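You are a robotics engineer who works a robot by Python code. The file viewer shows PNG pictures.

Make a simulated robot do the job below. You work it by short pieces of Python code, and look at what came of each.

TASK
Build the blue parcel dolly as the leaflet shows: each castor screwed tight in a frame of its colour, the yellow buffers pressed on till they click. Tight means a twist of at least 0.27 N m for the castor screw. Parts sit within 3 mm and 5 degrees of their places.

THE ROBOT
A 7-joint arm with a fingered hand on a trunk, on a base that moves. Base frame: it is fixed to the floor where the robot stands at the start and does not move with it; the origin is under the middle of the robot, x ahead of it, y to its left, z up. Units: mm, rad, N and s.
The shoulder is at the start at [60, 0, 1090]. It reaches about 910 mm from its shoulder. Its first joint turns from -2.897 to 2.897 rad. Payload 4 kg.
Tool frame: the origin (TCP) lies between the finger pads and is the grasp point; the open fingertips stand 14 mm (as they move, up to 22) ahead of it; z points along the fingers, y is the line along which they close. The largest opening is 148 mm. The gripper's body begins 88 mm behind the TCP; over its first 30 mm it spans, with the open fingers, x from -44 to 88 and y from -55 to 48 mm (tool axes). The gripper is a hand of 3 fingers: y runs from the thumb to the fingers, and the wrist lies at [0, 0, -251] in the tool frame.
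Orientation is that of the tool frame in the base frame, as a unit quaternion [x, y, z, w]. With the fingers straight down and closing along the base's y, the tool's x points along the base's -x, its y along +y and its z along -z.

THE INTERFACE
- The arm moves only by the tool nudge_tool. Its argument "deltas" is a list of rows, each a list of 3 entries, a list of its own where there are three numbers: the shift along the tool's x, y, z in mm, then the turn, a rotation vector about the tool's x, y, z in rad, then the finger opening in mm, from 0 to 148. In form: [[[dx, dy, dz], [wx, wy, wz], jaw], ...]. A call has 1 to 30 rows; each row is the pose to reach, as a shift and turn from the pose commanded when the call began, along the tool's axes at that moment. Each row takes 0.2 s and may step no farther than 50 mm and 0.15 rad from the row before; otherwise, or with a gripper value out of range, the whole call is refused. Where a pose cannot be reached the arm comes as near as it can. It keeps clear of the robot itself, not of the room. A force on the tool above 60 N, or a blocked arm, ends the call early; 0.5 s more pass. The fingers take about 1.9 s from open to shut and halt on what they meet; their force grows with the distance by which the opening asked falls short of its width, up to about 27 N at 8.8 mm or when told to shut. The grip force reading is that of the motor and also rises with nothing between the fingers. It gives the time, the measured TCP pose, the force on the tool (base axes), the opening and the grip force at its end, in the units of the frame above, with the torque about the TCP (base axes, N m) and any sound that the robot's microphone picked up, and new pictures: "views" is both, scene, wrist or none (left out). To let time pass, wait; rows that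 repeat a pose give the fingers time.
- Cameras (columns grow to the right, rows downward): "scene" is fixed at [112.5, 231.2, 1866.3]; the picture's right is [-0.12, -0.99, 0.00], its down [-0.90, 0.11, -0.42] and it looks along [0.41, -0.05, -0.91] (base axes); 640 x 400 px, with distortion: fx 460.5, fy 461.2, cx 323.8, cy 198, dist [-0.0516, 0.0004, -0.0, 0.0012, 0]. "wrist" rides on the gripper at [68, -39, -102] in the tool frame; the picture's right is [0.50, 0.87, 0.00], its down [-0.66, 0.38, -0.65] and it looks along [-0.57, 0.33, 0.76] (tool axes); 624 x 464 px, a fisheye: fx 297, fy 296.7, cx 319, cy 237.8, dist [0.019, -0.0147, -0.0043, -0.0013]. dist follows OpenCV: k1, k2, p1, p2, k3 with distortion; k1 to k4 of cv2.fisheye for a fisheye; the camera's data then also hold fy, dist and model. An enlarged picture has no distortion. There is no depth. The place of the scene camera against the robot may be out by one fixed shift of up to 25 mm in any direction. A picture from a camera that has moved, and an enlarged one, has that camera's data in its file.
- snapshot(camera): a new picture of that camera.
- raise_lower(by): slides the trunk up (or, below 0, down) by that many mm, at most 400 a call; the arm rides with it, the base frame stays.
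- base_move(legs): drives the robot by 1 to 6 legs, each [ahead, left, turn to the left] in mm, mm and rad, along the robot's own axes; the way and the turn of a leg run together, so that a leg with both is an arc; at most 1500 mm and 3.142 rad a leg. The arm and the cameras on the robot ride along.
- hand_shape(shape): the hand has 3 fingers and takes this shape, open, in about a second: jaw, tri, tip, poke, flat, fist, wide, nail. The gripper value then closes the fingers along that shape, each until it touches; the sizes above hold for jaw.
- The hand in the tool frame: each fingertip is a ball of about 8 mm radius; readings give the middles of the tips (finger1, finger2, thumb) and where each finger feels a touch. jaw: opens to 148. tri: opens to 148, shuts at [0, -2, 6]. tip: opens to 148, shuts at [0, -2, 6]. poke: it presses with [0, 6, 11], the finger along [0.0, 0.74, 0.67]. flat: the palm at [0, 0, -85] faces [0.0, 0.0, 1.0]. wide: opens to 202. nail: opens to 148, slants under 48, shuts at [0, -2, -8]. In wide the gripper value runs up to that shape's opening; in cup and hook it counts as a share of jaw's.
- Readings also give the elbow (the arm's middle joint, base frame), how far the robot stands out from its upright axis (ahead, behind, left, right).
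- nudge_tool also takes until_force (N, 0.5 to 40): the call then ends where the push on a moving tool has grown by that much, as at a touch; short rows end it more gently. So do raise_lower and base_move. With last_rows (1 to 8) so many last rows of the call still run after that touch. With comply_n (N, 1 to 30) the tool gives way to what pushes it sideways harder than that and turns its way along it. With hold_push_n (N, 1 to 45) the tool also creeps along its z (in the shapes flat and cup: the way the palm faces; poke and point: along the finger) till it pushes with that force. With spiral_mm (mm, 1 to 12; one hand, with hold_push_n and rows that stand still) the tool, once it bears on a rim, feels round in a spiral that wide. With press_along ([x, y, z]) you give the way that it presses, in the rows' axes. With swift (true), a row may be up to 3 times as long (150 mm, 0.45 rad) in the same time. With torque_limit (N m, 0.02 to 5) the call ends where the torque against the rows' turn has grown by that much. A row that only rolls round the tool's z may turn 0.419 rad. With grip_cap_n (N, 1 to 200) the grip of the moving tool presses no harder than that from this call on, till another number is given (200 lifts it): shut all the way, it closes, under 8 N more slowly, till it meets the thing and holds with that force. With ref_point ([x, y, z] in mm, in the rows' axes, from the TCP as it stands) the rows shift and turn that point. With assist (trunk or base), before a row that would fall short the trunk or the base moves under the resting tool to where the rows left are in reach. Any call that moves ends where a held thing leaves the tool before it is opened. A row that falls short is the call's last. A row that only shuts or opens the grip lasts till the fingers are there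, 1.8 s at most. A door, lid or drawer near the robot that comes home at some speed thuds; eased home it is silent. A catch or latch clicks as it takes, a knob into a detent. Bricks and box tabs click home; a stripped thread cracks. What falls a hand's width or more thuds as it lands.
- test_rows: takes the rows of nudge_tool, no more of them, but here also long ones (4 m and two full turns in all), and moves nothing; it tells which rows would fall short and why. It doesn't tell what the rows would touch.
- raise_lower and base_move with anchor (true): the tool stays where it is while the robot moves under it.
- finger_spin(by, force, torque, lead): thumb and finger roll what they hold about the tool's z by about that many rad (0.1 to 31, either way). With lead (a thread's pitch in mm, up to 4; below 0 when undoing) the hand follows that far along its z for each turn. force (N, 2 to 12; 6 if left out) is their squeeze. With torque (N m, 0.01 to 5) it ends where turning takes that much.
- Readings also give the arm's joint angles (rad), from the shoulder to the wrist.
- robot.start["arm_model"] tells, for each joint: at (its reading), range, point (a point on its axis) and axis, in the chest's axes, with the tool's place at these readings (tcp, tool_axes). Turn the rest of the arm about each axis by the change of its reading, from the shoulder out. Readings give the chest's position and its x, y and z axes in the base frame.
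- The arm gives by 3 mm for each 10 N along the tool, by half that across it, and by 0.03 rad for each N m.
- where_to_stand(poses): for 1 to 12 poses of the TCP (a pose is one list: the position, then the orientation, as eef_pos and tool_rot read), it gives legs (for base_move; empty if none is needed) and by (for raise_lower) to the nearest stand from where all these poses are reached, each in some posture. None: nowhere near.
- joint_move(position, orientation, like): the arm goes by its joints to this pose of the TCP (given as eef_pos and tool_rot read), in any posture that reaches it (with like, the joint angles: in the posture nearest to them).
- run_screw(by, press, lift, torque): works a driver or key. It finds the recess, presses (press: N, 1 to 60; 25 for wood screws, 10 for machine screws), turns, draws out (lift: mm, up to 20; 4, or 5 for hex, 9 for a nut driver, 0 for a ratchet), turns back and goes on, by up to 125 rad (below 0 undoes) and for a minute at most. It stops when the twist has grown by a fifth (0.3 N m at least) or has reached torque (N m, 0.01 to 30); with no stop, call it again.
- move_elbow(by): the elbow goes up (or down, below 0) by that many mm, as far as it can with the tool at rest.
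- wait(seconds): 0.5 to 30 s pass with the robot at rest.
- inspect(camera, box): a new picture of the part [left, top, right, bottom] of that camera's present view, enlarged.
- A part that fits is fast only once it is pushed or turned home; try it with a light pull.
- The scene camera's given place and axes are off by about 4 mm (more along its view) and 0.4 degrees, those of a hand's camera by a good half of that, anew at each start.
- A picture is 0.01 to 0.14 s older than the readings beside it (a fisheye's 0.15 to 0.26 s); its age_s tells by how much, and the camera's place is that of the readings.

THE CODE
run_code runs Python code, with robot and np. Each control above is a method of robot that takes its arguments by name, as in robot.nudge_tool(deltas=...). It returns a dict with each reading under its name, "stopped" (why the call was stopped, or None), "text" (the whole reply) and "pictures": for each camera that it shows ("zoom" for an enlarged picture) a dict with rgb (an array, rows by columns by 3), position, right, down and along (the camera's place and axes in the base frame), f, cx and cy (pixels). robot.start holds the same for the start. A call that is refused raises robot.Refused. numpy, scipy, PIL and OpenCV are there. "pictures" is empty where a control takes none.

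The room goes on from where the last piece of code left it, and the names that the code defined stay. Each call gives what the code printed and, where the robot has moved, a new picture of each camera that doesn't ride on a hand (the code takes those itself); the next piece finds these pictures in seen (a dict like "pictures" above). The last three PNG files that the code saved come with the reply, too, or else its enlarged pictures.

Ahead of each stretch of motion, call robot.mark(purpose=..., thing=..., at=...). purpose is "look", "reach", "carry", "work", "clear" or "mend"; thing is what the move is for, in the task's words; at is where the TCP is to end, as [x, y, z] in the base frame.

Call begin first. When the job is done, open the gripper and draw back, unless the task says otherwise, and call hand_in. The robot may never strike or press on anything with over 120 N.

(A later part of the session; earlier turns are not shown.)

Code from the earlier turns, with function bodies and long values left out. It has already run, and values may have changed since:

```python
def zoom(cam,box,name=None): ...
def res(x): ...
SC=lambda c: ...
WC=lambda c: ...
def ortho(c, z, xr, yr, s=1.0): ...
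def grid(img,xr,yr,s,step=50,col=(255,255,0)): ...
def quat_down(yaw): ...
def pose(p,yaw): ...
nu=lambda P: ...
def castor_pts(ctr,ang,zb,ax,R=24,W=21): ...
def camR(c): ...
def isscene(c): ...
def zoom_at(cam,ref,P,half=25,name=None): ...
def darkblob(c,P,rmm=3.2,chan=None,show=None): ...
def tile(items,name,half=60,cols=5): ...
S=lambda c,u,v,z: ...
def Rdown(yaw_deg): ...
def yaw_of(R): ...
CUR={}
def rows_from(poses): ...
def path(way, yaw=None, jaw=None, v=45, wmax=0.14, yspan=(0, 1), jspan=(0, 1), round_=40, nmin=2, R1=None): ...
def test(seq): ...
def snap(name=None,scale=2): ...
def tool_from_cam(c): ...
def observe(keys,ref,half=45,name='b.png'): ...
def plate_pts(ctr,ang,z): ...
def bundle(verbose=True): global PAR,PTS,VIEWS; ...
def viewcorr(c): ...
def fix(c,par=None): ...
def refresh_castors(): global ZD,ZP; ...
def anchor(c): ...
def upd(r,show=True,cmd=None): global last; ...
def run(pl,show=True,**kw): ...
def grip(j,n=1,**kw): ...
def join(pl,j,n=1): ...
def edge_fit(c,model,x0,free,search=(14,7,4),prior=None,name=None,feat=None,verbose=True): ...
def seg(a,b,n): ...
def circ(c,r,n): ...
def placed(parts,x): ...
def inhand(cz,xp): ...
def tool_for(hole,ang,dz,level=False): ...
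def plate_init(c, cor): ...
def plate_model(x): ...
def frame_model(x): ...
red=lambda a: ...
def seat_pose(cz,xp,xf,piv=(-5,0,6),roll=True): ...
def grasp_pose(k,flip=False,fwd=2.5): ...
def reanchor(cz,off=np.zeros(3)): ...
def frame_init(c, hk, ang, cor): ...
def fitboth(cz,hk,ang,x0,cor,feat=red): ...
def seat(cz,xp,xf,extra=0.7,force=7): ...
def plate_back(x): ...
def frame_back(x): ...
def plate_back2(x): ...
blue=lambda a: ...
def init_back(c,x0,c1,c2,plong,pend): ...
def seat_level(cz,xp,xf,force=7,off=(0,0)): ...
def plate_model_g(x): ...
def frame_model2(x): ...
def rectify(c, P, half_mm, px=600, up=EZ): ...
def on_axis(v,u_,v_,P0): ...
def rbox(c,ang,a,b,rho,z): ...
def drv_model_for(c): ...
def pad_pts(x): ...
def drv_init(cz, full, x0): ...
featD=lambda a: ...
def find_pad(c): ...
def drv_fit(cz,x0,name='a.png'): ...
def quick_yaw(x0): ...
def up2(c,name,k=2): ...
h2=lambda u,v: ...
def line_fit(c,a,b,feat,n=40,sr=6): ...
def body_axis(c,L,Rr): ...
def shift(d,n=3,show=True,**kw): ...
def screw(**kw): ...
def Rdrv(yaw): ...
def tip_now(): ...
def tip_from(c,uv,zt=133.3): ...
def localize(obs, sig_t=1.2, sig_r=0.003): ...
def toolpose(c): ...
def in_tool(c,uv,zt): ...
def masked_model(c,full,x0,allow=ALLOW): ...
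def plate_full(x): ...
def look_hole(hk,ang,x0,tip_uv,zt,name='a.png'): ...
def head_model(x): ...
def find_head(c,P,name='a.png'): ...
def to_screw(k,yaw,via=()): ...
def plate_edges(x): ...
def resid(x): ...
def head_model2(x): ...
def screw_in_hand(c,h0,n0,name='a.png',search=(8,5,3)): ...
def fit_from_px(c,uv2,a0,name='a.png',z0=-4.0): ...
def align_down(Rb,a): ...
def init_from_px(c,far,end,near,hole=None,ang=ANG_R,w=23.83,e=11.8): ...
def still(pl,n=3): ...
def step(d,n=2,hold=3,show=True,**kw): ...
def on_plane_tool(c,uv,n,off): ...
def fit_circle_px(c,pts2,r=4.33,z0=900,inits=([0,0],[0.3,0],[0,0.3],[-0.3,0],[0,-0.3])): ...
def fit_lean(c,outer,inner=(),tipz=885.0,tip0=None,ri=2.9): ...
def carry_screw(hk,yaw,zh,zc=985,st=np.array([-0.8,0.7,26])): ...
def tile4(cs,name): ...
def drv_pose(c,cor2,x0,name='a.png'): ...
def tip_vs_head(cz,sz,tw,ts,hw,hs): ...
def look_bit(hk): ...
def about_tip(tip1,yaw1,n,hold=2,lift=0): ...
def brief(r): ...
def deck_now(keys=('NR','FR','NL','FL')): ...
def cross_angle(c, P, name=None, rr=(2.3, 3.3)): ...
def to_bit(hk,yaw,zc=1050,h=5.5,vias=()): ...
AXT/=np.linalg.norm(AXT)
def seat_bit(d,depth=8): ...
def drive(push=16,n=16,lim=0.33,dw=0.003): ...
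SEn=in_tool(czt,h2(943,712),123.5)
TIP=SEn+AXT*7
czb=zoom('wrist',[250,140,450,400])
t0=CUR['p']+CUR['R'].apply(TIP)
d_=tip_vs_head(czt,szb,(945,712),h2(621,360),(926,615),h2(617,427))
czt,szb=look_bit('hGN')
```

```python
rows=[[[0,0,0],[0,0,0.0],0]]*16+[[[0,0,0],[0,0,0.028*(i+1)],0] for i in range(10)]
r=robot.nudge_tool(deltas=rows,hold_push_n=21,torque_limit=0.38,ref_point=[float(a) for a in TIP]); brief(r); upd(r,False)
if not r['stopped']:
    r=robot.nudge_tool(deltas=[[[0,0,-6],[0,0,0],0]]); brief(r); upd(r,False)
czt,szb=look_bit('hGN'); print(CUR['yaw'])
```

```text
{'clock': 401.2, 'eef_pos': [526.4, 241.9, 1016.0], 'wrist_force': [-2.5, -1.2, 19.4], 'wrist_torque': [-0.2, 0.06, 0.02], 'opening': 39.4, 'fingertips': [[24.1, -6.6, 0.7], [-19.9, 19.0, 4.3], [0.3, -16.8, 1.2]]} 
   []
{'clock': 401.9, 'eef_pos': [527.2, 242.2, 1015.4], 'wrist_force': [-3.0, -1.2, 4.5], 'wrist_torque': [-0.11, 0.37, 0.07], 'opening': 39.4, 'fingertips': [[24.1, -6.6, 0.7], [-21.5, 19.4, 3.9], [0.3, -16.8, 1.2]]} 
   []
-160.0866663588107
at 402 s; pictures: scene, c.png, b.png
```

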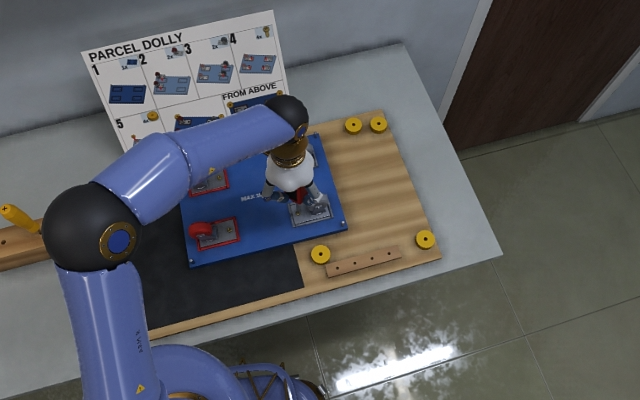

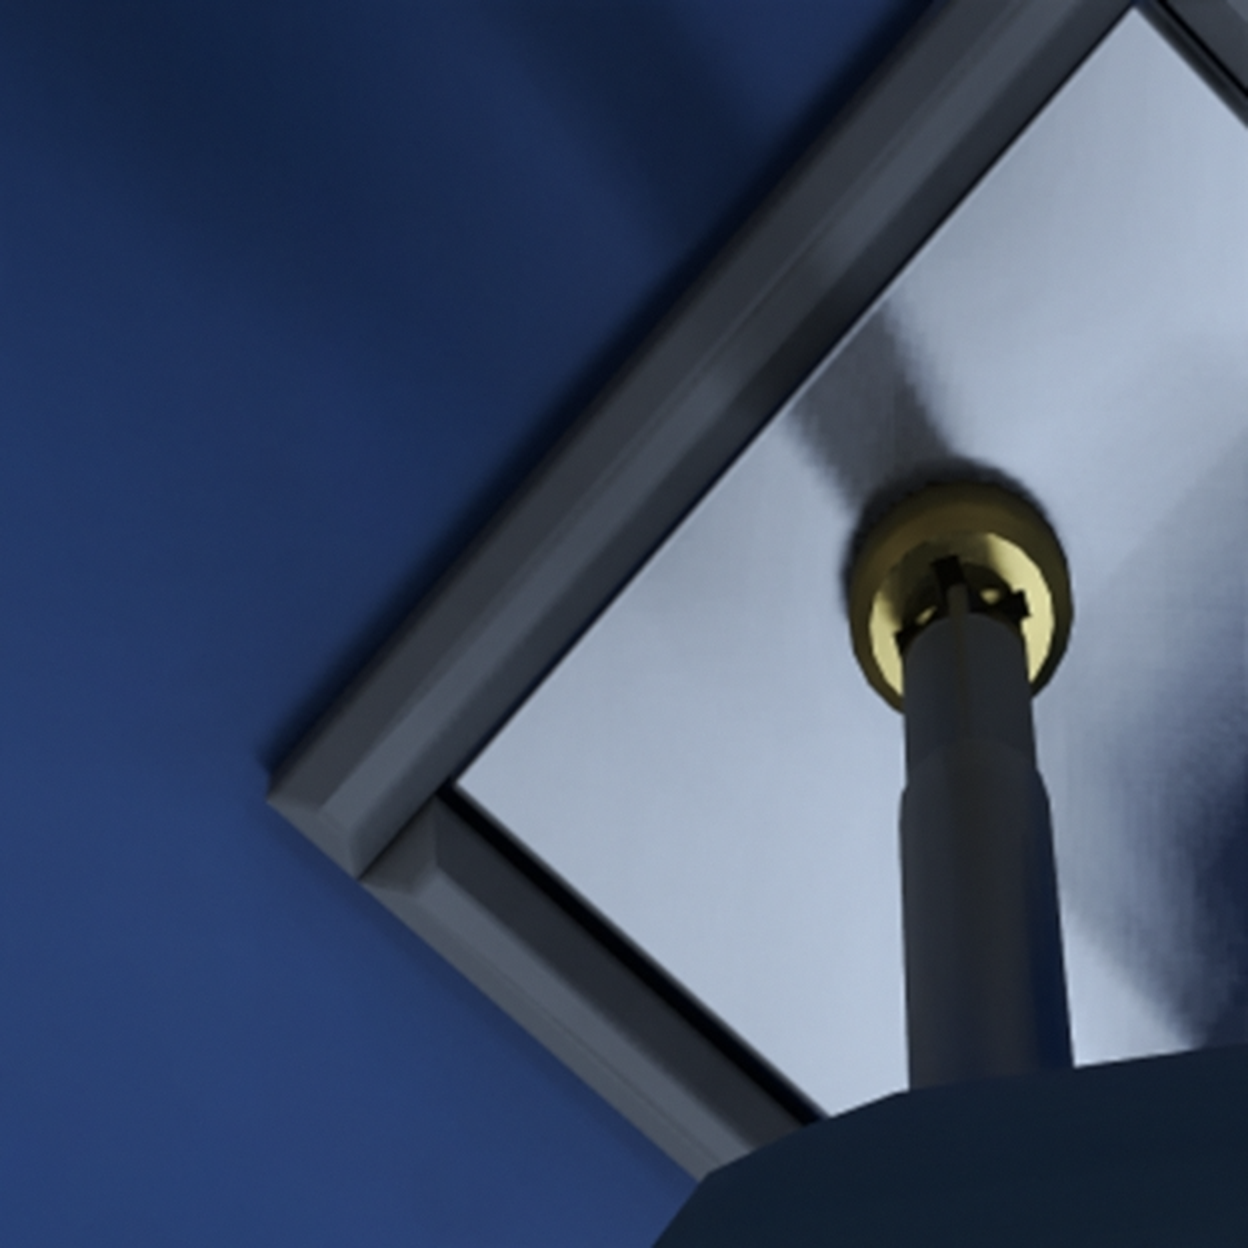

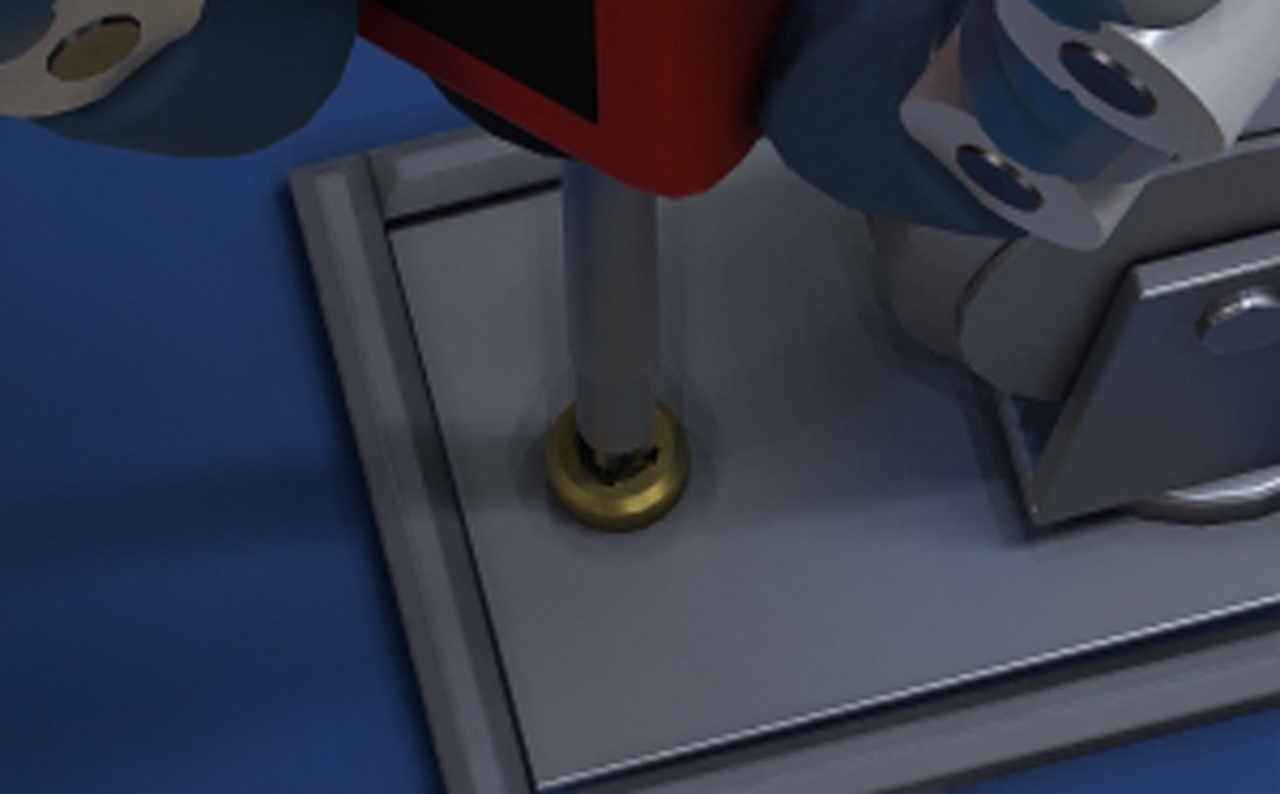

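```python
import inspect as _i
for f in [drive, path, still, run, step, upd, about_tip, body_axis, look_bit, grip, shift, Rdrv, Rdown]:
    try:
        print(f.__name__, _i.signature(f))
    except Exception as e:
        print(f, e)
print(CUR)
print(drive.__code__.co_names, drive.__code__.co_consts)
c=snap('wrist')
```

```text
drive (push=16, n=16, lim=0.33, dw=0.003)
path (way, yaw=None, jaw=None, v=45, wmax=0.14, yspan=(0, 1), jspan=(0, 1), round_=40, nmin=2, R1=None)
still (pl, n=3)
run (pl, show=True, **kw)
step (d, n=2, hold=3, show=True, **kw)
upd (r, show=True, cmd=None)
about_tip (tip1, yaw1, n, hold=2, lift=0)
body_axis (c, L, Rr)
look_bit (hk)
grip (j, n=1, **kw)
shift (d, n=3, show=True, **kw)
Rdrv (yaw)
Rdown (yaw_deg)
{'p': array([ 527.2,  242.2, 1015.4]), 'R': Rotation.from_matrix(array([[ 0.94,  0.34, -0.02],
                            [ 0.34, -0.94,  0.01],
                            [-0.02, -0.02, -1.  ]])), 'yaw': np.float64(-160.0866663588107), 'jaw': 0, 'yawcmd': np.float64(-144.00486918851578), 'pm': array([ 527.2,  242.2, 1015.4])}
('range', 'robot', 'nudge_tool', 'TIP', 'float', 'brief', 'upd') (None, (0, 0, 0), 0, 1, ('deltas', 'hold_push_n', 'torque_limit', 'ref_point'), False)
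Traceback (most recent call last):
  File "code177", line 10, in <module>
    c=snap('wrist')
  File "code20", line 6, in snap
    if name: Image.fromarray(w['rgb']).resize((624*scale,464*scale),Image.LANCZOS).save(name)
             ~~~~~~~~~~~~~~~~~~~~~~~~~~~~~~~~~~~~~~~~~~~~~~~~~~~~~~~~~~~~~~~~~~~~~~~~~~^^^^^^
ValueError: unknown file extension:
at 402 s; pictures: none, as the robot has not moved
```

```python
c=snap('w.png')
zz=zoom('scene',[130,120,450,320],'s.png')
import dis
dis.dis(drive)
```

```text
1            RESUME                   0

   2            LOAD_GLOBAL              1 (range + NULL)
                LOAD_FAST                1 (n)
                CALL                     1
                GET_ITER
                LOAD_FAST_AND_CLEAR      4 (i)
                SWAP                     2
        L1:     BUILD_LIST               0
                SWAP                     2
                GET_ITER
        L2:     FOR_ITER                18 (to L3)
                STORE_FAST               4 (i)
                BUILD_LIST               0
                LOAD_CONST               1 ((0, 0, 0))
                LIST_EXTEND              1
                LOAD_CONST               2 (0)
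                LOAD_CONST               2 (0)
                LOAD_FAST_LOAD_FAST     52 (dw, i)
                LOAD_CONST               3 (1)
                BINARY_OP                0 (+)
                BINARY_OP                5 (*)
                BUILD_LIST               3
                LOAD_CONST               2 (0)
                BUILD_LIST               3
                LIST_APPEND              2
                JUMP_BACKWARD           20 (to L2)
        L3:     END_FOR
                POP_TOP
        L4:     STORE_FAST               5 (rows)
                STORE_FAST               4 (i)

   3            LOAD_GLOBAL              2 (robot)
                LOAD_ATTR                5 (nudge_tool + NULL|self)
                LOAD_FAST_LOAD_FAST     80 (rows, push)
                LOAD_FAST                2 (lim)
                LOAD_GLOBAL              6 (TIP)
                GET_ITER
                LOAD_FAST_AND_CLEAR      6 (a)
                SWAP                     2
        L5:     BUILD_LIST               0
                SWAP                     2
                GET_ITER
        L6:     FOR_ITER                14 (to L7)
                STORE_FAST               6 (a)
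                LOAD_GLOBAL              9 (float + NULL)
                LOAD_FAST                6 (a)
                CALL                     1
                LIST_APPEND              2
                JUMP_BACKWARD           16 (to L6)
        L7:     END_FOR
                POP_TOP
        L8:     SWAP                     2
                STORE_FAST               6 (a)
                LOAD_CONST               4 (('deltas', 'hold_push_n', 'torque_limit', 'ref_point'))
                CALL_KW                  4
                STORE_FAST               7 (r)
                LOAD_GLOBAL             11 (brief + NULL)
                LOAD_FAST                7 (r)
                CALL                     1
                POP_TOP
                LOAD_GLOBAL             13 (upd + NULL)
                LOAD_FAST                7 (r)
                LOAD_CONST               5 (False)
                CALL                     2
                POP_TOP
                LOAD_FAST                7 (r)
                RETURN_VALUE

  --    L9:     SWAP                     2
                POP_TOP

   2            SWAP                     2
                STORE_FAST               4 (i)
                RERAISE                  0

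  --   L10:     SWAP                     2
                POP_TOP

   3            SWAP                     2
                STORE_FAST               6 (a)
                RERAISE                  0
ExceptionTable:
  L1 to L4 -> L9 [2]
  L5 to L8 -> L10 [7]
at 402 s; pictures: w.png, s.png
```

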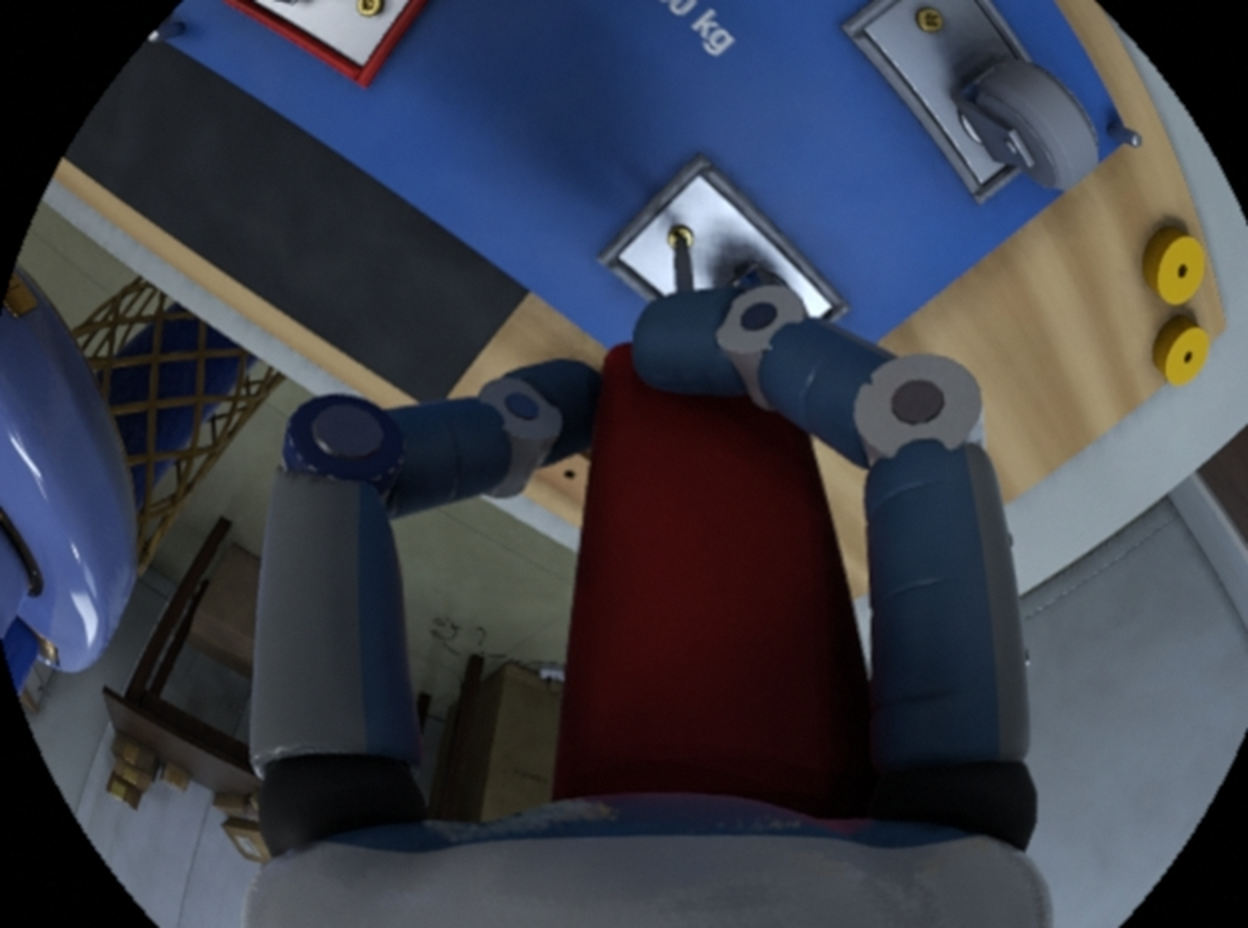

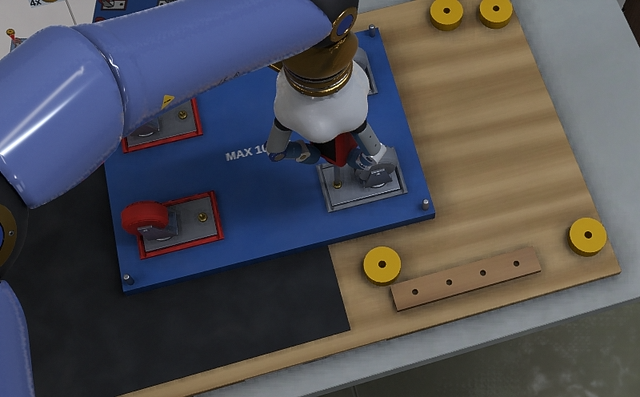

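```python
print('TIP',TIP, 'AXT',AXT)
czb=zoom('wrist',[250,140,450,400],'zb.png')
r0=robot.wait(seconds=0.5)
print(r0['text'])
```

```text
TIP [  9.96  11.03 130.5 ] AXT [0.   0.02 1.  ]
clock: 402.6
eef_pos: [527.4, 242.6, 1017.3]
tool_rot: [0.985, 0.173, -0.011, -0.007]
wrist_force: [-2.3, -0.8, 1.3]
mean force: [-3.05, -1.16, 4.51]
wrist_torque: [-0.1, 0.29, -0.04]
opening: 38.9
grasp_force: 27.2
shape: jaw
fingertips: [[22.9, -7.6, -1.3], [-21.5, 19.4, 3.9], [0.3, -16.8, 1.2]]
touch: [[19.6, -4.7, -0.1], [-17.1, 16.5, 4.0], [3.1, -12.2, -0.6]]
joint angles: [0.038, 0.635, -0.663, 1.634, 0.429, 1.054, 0.389]
elbow: [329.6, 446.2, 1404.8]
trunk travel left (down, up): [-587.0, 3.0]
robot x, y, heading: [43.2, 477.7, 0.002]
stands out: [562.0, 308.0, 327.0, 297.0]
chest position: [43.5, 477.9, 1151.9]
chest axes: [[1.0, 0.0001, 0.0004], [-0.0001, 1.0, -0.0001], [-0.0004, 0.0001, 1.0]]
at 403 s; pictures: scene, zb.png
```

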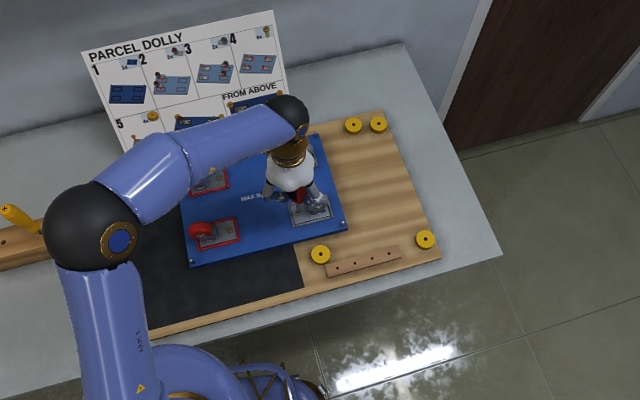

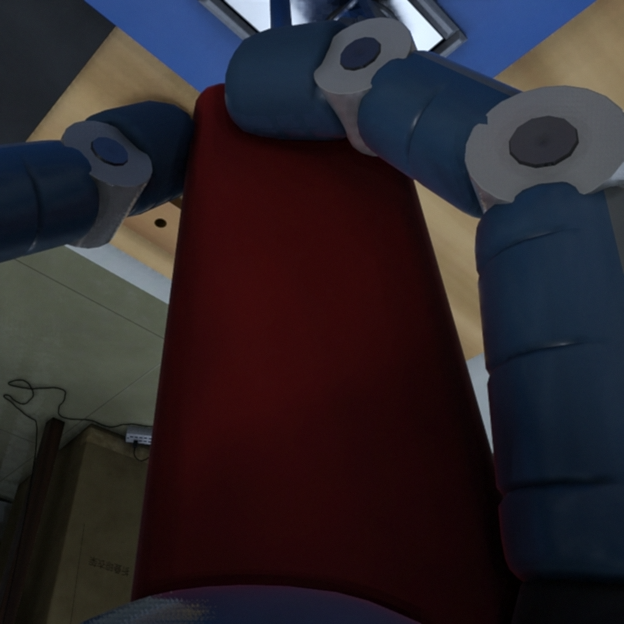

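```python
robot.mark(purpose="work", thing="castor screw of the near grey castor", at=[527,242,1014])
r=drive(push=24,n=10,lim=0.32,dw=0.025)
print(r['text'])
```

```text
{'clock': 405.6, 'eef_pos': [527.6, 244.1, 1015.8], 'wrist_force': [-5.5, 1.3, 22.3], 'wrist_torque': [-0.24, 0.11, -0.06], 'opening': 37.3, 'fingertips': [[21.3, -8.8, -1.3], [-19.8, 20.6, 4.6], [0.3, -16.8, 1.2]]} 
   []
clock: 405.6
eef_pos: [527.6, 244.1, 1015.8]
tool_rot: [0.999, 0.05, -0.011, -0.01]
wrist_force: [-5.5, 1.3, 22.3]
wrist_torque: [-0.24, 0.11, -0.06]
opening: 37.3
grasp_force: 27.4
shape: jaw
fingertips: [[21.3, -8.8, -1.3], [-19.8, 20.6, 4.6], [0.3, -16.8, 1.2]]
touch: [[17.8, -5.8, -0.9], [-16.1, 18.7, 3.7], [2.6, -13.2, 0.6]]
joint angles: [0.009, 0.656, -0.71, 1.632, 0.475, 1.066, 0.607]
elbow: [331.9, 450.0, 1400.9]
joints allow a turn about the tool's z of: [2.793, -4.712]
trunk travel left (down, up): [-587.0, 3.0]
robot x, y, heading: [43.2, 477.7, 0.002]
stands out: [576.0, 308.0, 328.0, 294.0]
chest position: [41.8, 479.2, 1152.8]
chest axes: [[1.0, 0.0001, 0.0017], [-0.0001, 1.0, -0.0006], [-0.0017, 0.0006, 1.0]]
at 406 s; pictures: scene
```

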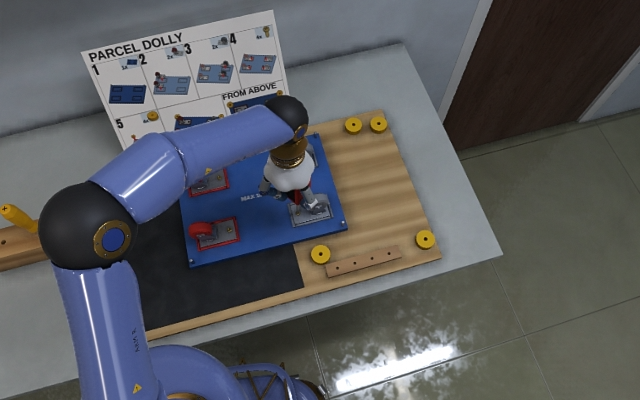

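```python
czt,szb=look_bit('hGN')
```

```text
at 408 s; pictures: c.png, b.png
```

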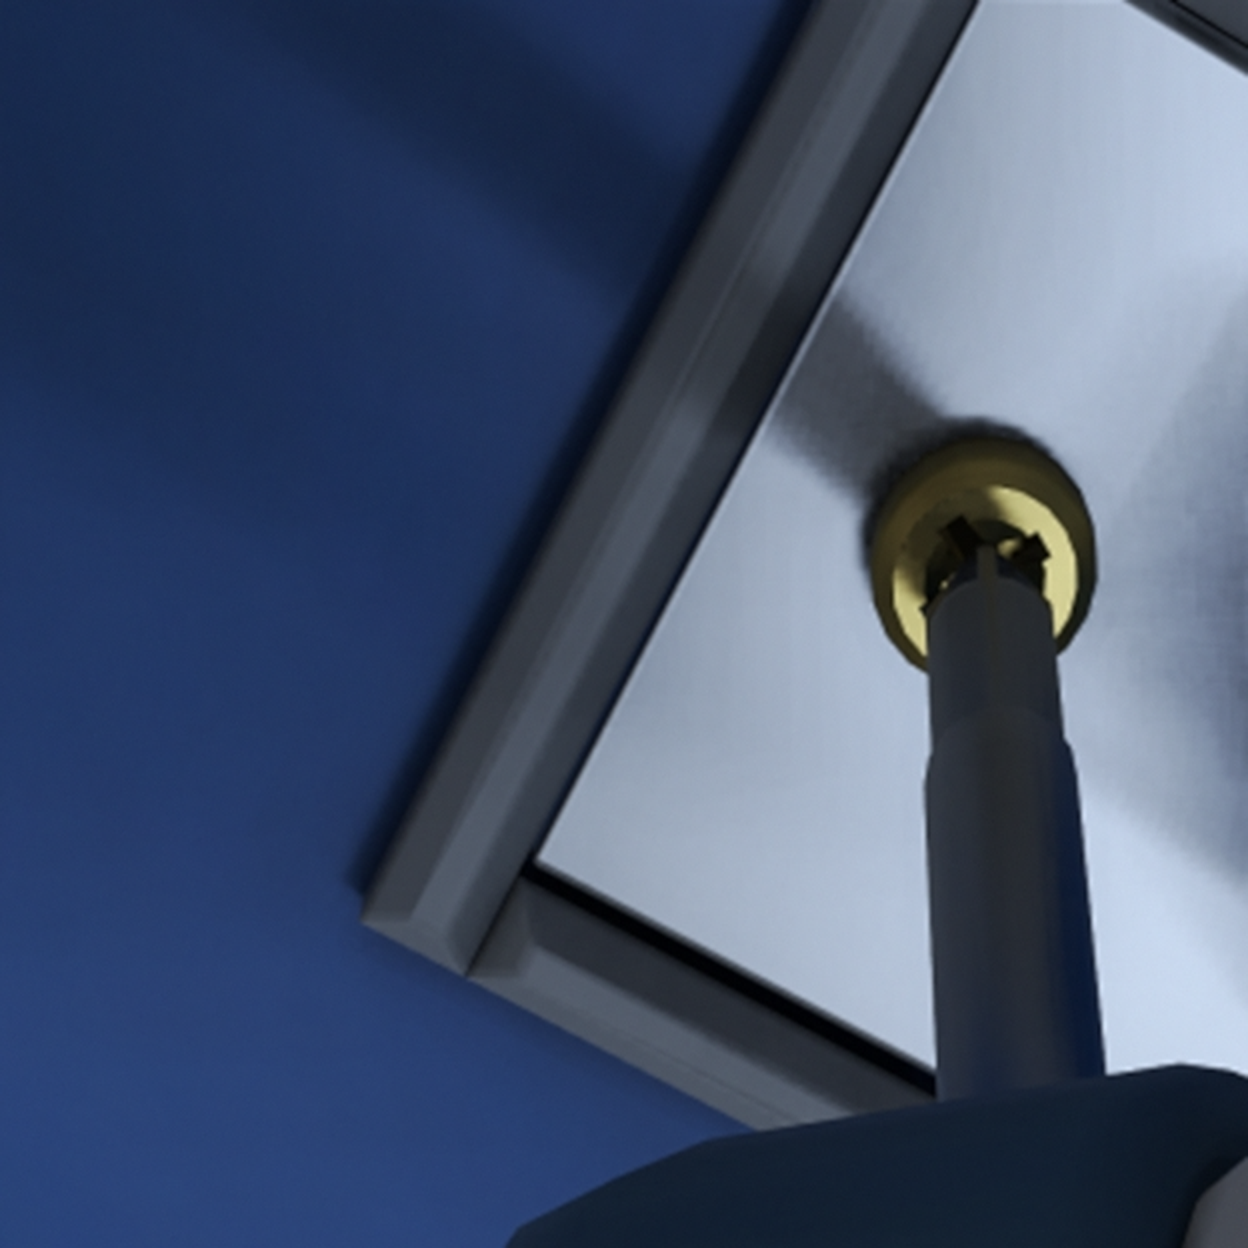

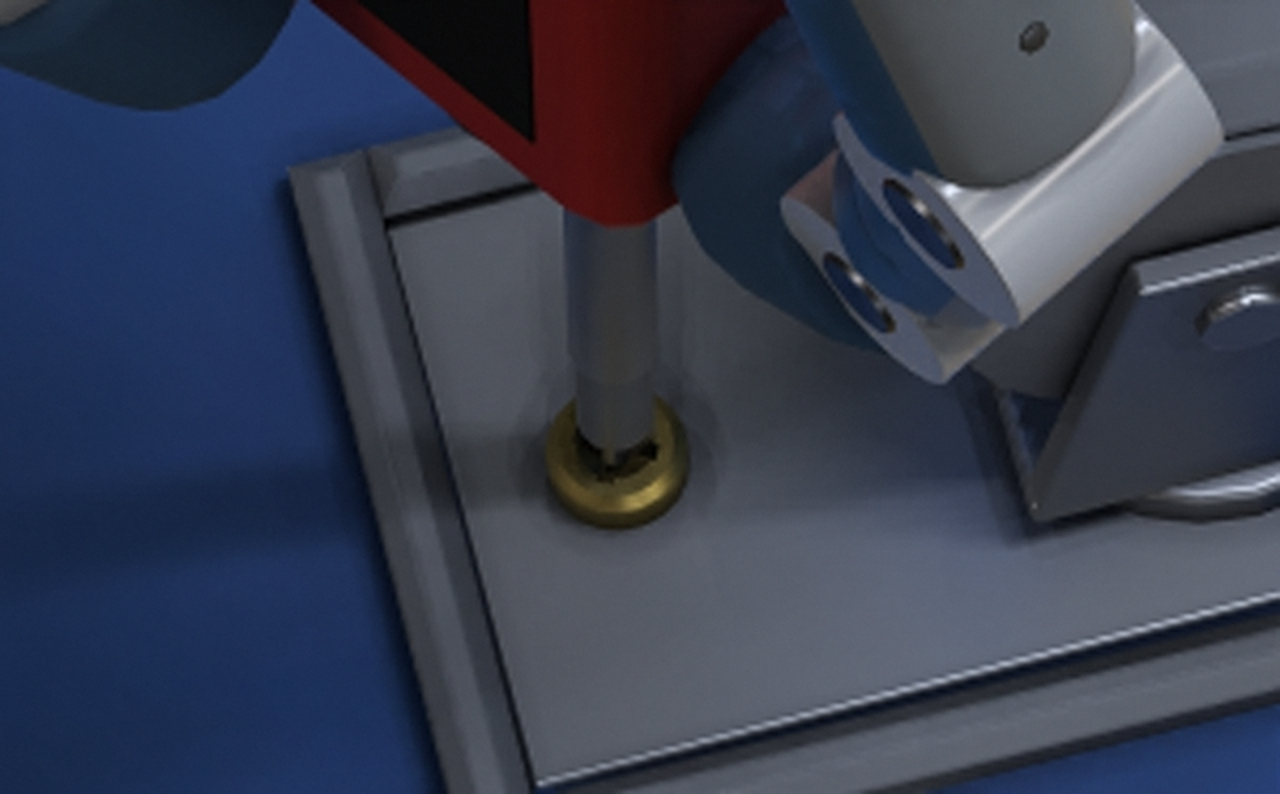

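```python
from PIL import Image
ims=[]
for k in range(3):
    z=robot.inspect(camera='wrist',box=[310,90,370,150])
    ims.append(z['pictures']['zoom']['rgb'])
    print(z['text'][:200])
im=np.hstack([np.array(Image.fromarray(a).resize((420,420))) for a in ims])
Image.fromarray(np.clip(im.astype(float)*1.8,0,255).astype(np.uint8)).save('t.png')
```

```text
7.84 times; it has an f, cx and cy of its own
7.84 times; it has an f, cx and cy of its own
7.84 times; it has an f, cx and cy of its own
at 411 s; pictures: t.png
```

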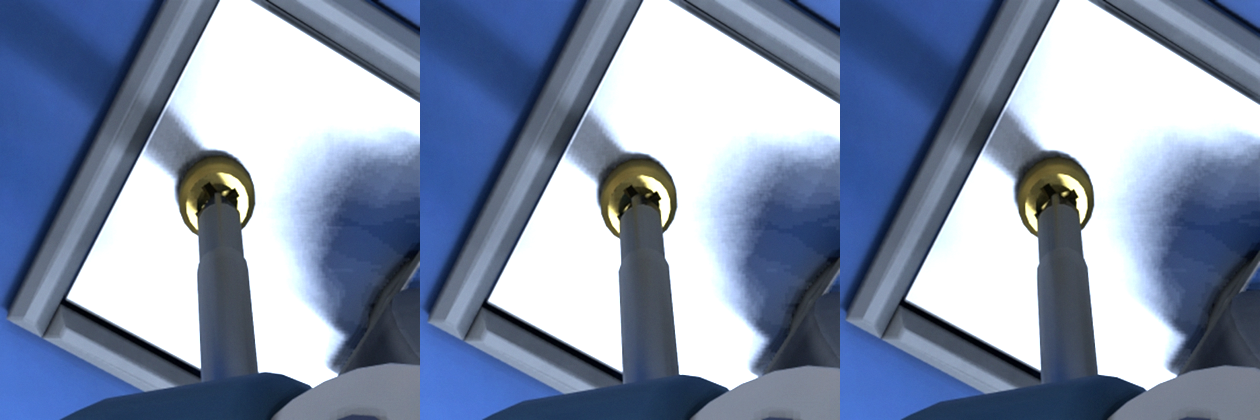

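```python
robot.mark(purpose="work", thing="castor screw of the near grey castor", at=[528,244,1015])
r=robot.nudge_tool(deltas=[[[0,0,-4],[0,0,0],0],[[0,0,-7.5],[0,0,0],0],[[0,0,-7.5],[0,0,0],0],[[0,0,-7.5],[0,0,0],0]])
print(r['text'][:420])
upd(r,False)
```

```text
clock: 412.1
eef_pos: [528.0, 244.5, 1015.7]
tool_rot: [0.999, 0.051, -0.015, -0.012]
wrist_force: [-4.3, 0.1, 1.7]
mean force: [-4.37, 0.02, 0.95]
wrist_torque: [0.04, 0.51, 0.13]
opening: 35.5
grasp_force: 27.4
shape: jaw
fingertips: [[19.1, -10.9, -2.0], [-19.9, 21.2, 4.8], [0.4, -16.0, 1.4]]
touch: [[15.8, -8.0, -2.1], [-17.2, 18.0, 4.0], [2.7, -12.2, 1.1]]
joint angles: [0.009, 0.656, -0.709, 1.628, 0.469, 1.075
at 412 s; pictures: scene
```

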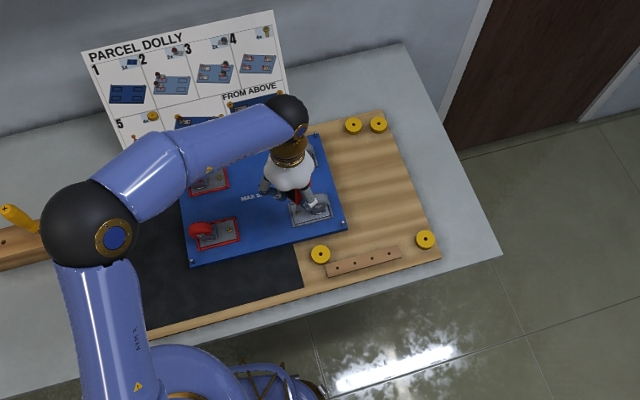

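```python
c=snap('w.png')
czt,szb=look_bit('hGN')
```

```text
at 412 s; pictures: w.png, c.png, b.png
```

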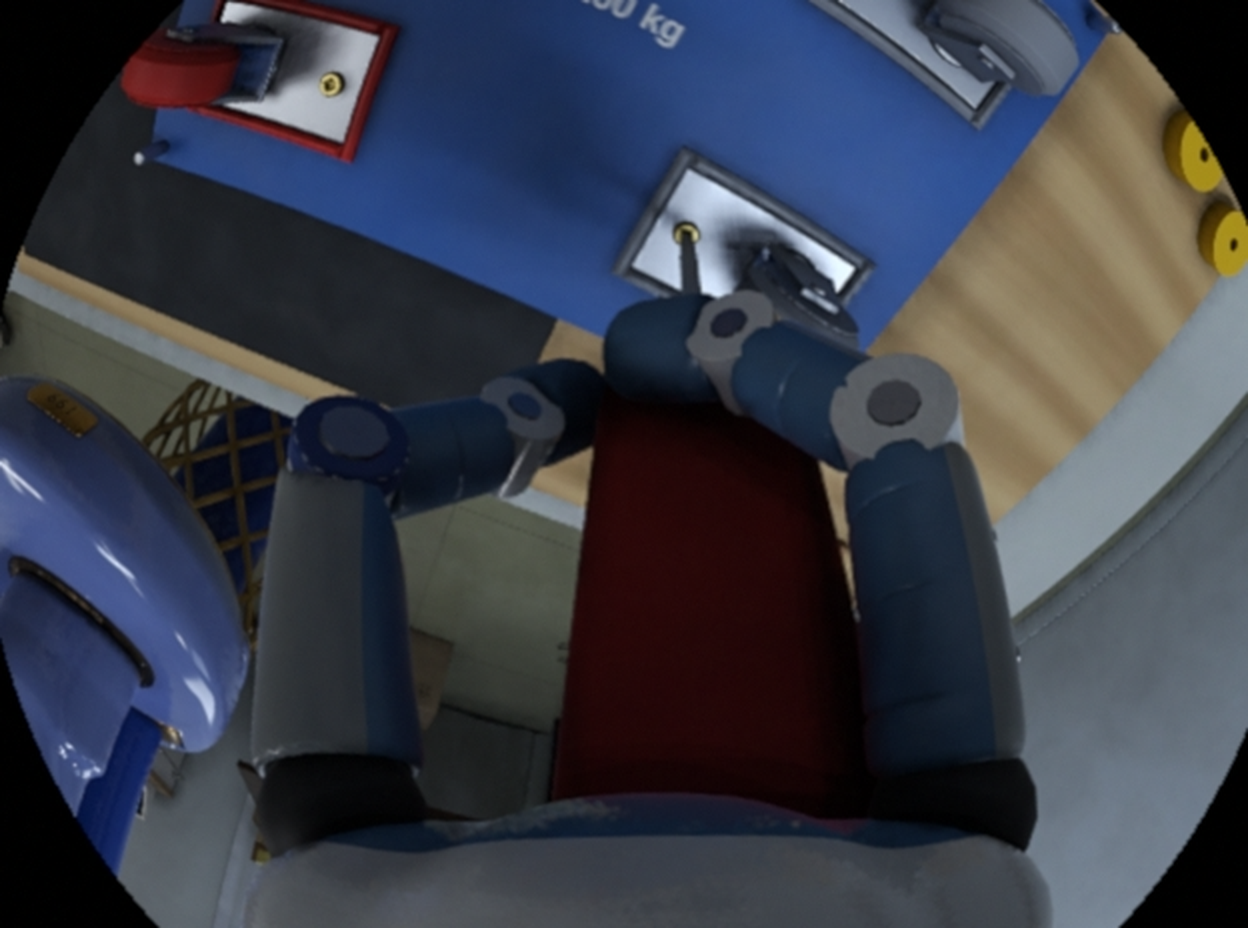

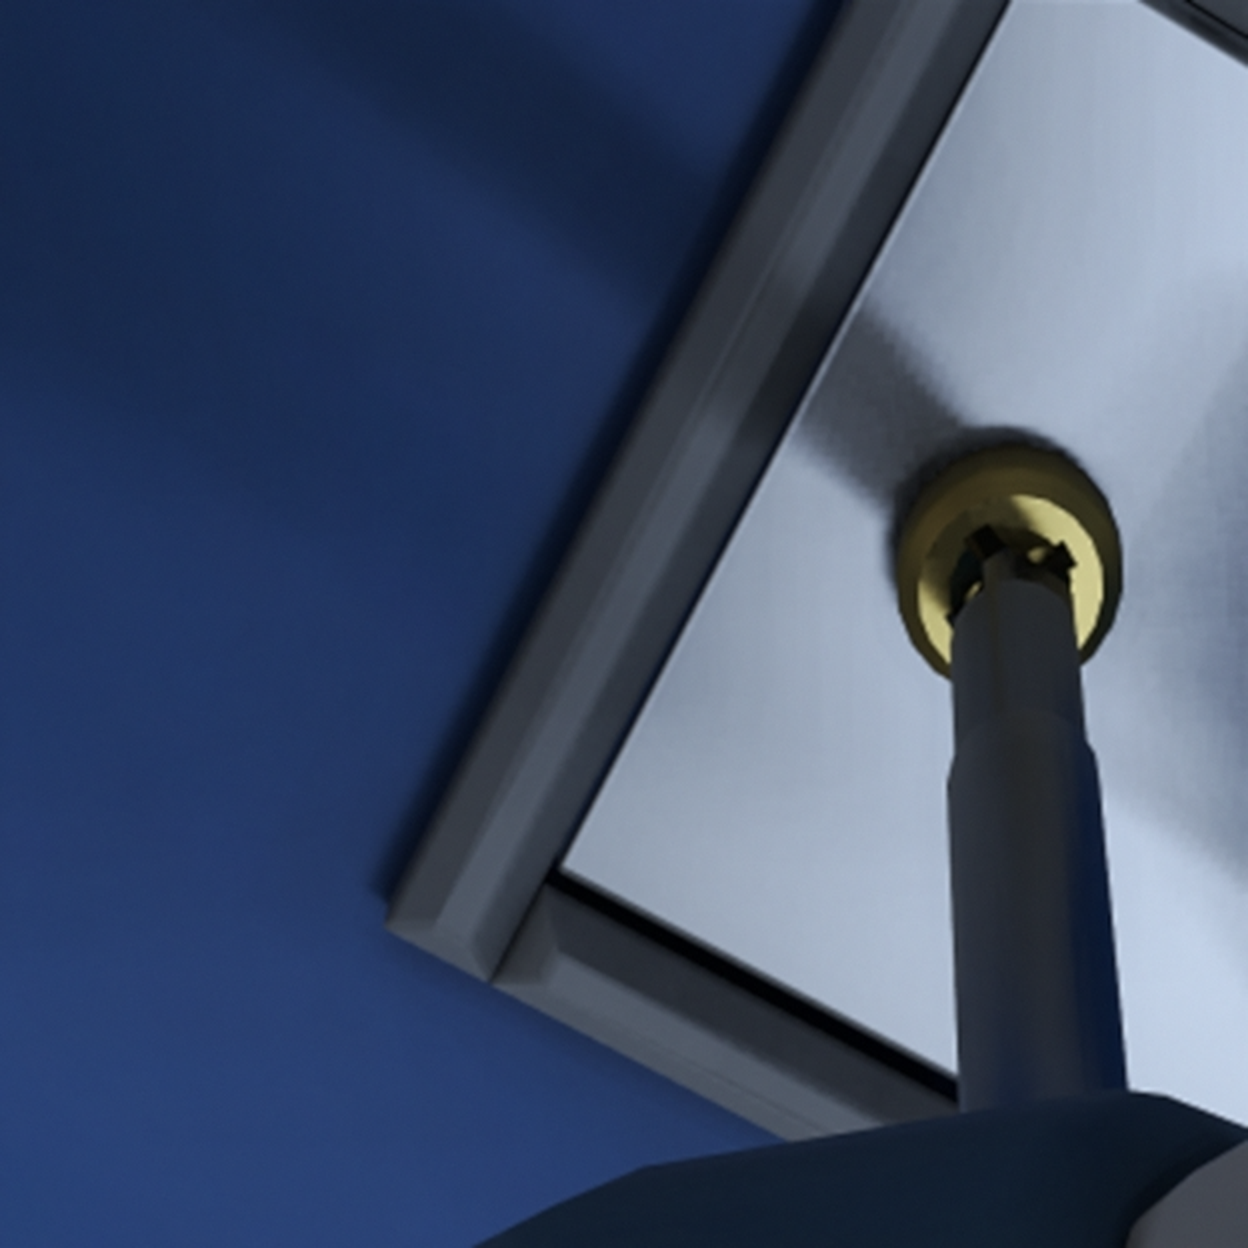

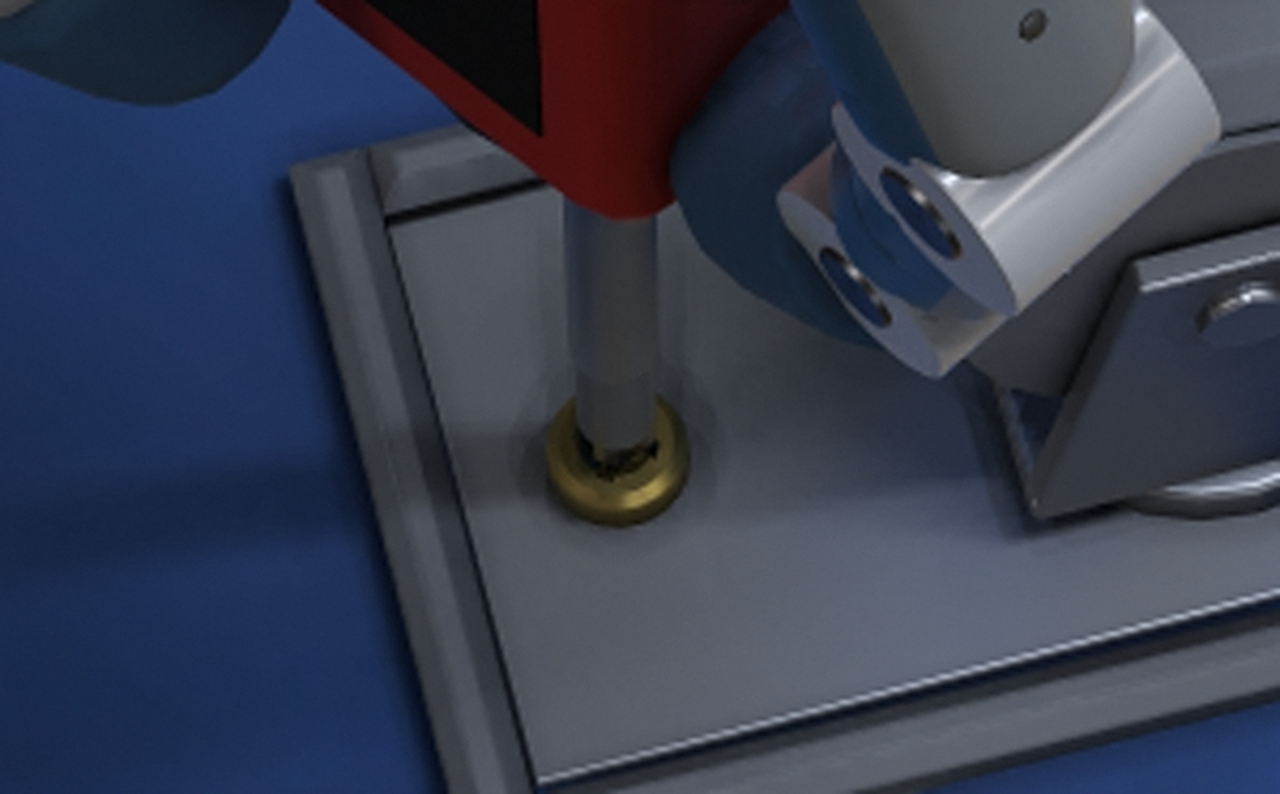

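```python
def tiptorque(r,head=np.array([537.5,236.8,885.0])):
    p=np.array(r['eef_pos']); 
    F=np.array(r.get('mean force',r['wrist_force']) if 'mean force' in r else r['wrist_force'])
    M=np.array(r['wrist_torque']); rr=(head-p)/1000
    return M[2]-(rr[0]*F[1]-rr[1]*F[0])
for k in range(4):
    r=robot.wait(seconds=0.5)
    print(r['clock'],r['wrist_force'],r.get('mean force'),r['wrist_torque'],r['opening'],r['fingertips'],round(tiptorque(r),3))
print(r.keys())
```

```text
412.7 [-4.5, 1.1, 2.0] [-4.43, 0.09, 1.68] [0.01, 0.51, 0.13] 35.5 [[19.1, -10.9, -2.0], [-19.9, 21.2, 4.8], [0.4, -16.0, 1.4]] 0.163
413.2 [-4.7, -0.2, 2.7] [-4.41, 0.21, 1.82] [0.05, 0.52, 0.19] 35.5 [[19.1, -10.9, -2.0], [-19.9, 21.2, 4.8], [0.4, -16.0, 1.4]] 0.222
413.7 [-3.5, 0.3, 1.8] [-4.77, 0.18, 2.0] [0.06, 0.52, 0.12] 35.5 [[19.1, -10.9, -2.0], [-19.9, 21.2, 4.8], [0.4, -16.0, 1.4]] 0.155
414.2 [-4.9, 1.0, 1.4] [-4.58, 0.47, 2.02] [0.11, 0.54, 0.12] 35.8 [[19.1, -10.9, -2.0], [-19.9, 21.2, 4.8], [0.4, -16.0, 1.4]] 0.151
dict_keys(['stopped', 'text', 'clock', 'eef_pos', 'tool_rot', 'wrist_force', 'mean force', 'wrist_torque', 'opening', 'grasp_force', 'shape', 'fingertips', 'touch', 'joint angles', 'elbow', 'trunk travel left (down, up)', 'robot x, y, heading', 'stands out', 'chest position', 'chest axes', 'pictures'])
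at 414 s; pictures: scene
```

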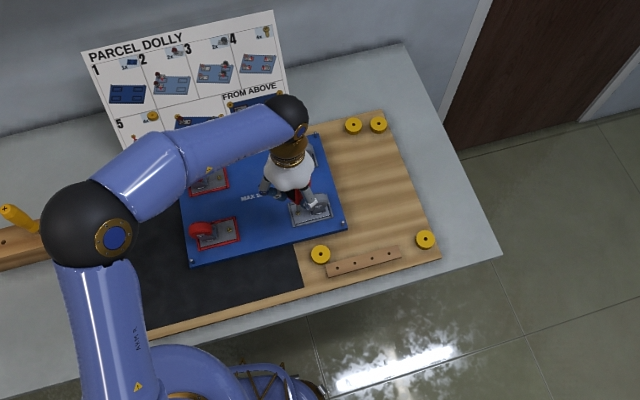

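```python
robot.mark(purpose="work", thing="castor screw of the near grey castor", at=[528,244,1015])
rows=[[[0,0,0],[0,0,0.025*(i+1)],0] for i in range(5)]
r=robot.nudge_tool(deltas=rows,hold_push_n=26,torque_limit=0.17,ref_point=[11.0,9.0,130.5])
print(r['stopped']); print(r['text'][:700]); print(tiptorque(r))
upd(r,False)
if not r['stopped']:
    r2=robot.nudge_tool(deltas=[[[0,0,-4],[0,0,0],0],[[0,0,-7.5],[0,0,0],0],[[0,0,-7.5],[0,0,0],0],[[0,0,-7.5],[0,0,0],0]])
    print(r2['text'][:420]); print(tiptorque(r2)); upd(r2,False)
czt,szb=look_bit('hGN')
```

```text
stopped in row 3: the torque grew by the amount asked; the commanded pose is now the measured one
clock: 415.3
eef_pos: [526.8, 243.8, 1015.6]
tool_rot: [0.999, 0.037, -0.018, -0.012]
wrist_force: [-2.8, 0.8, 4.5]
wrist_torque: [0.06, 0.15, -0.02]
opening: 35.8
grasp_force: 26.6
shape: jaw
fingertips: [[19.1, -10.9, -2.0], [-19.9, 21.2, 4.8], [0.4, -16.0, 1.4]]
touch: [[16.9, -8.4, -2.3], [-15.8, 17.3, 4.0], [2.7, -11.8, 0.8]]
joint angles: [0.005, 0.66, -0.714, 1.621, 0.469, 1.086, 0.639]
elbow: [329.2, 454.2, 1399.0]
joints allow a turn about the tool's z of: [2.793, -4.712]
trunk travel left (down, up): [-588.0, 2.0]
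robot x, y, heading: [43.2, 477.7, 0.002]
stands out: [579.0, 308.0, 328.0, 294.0]
chest position: [43.5, 478.0, 1152.7]
chest axes: [[1.0, 0.0002, 0.0009], [-0.0002, 1.0
-0.008960000000000039
at 416 s; pictures: scene, c.png, b.png
```

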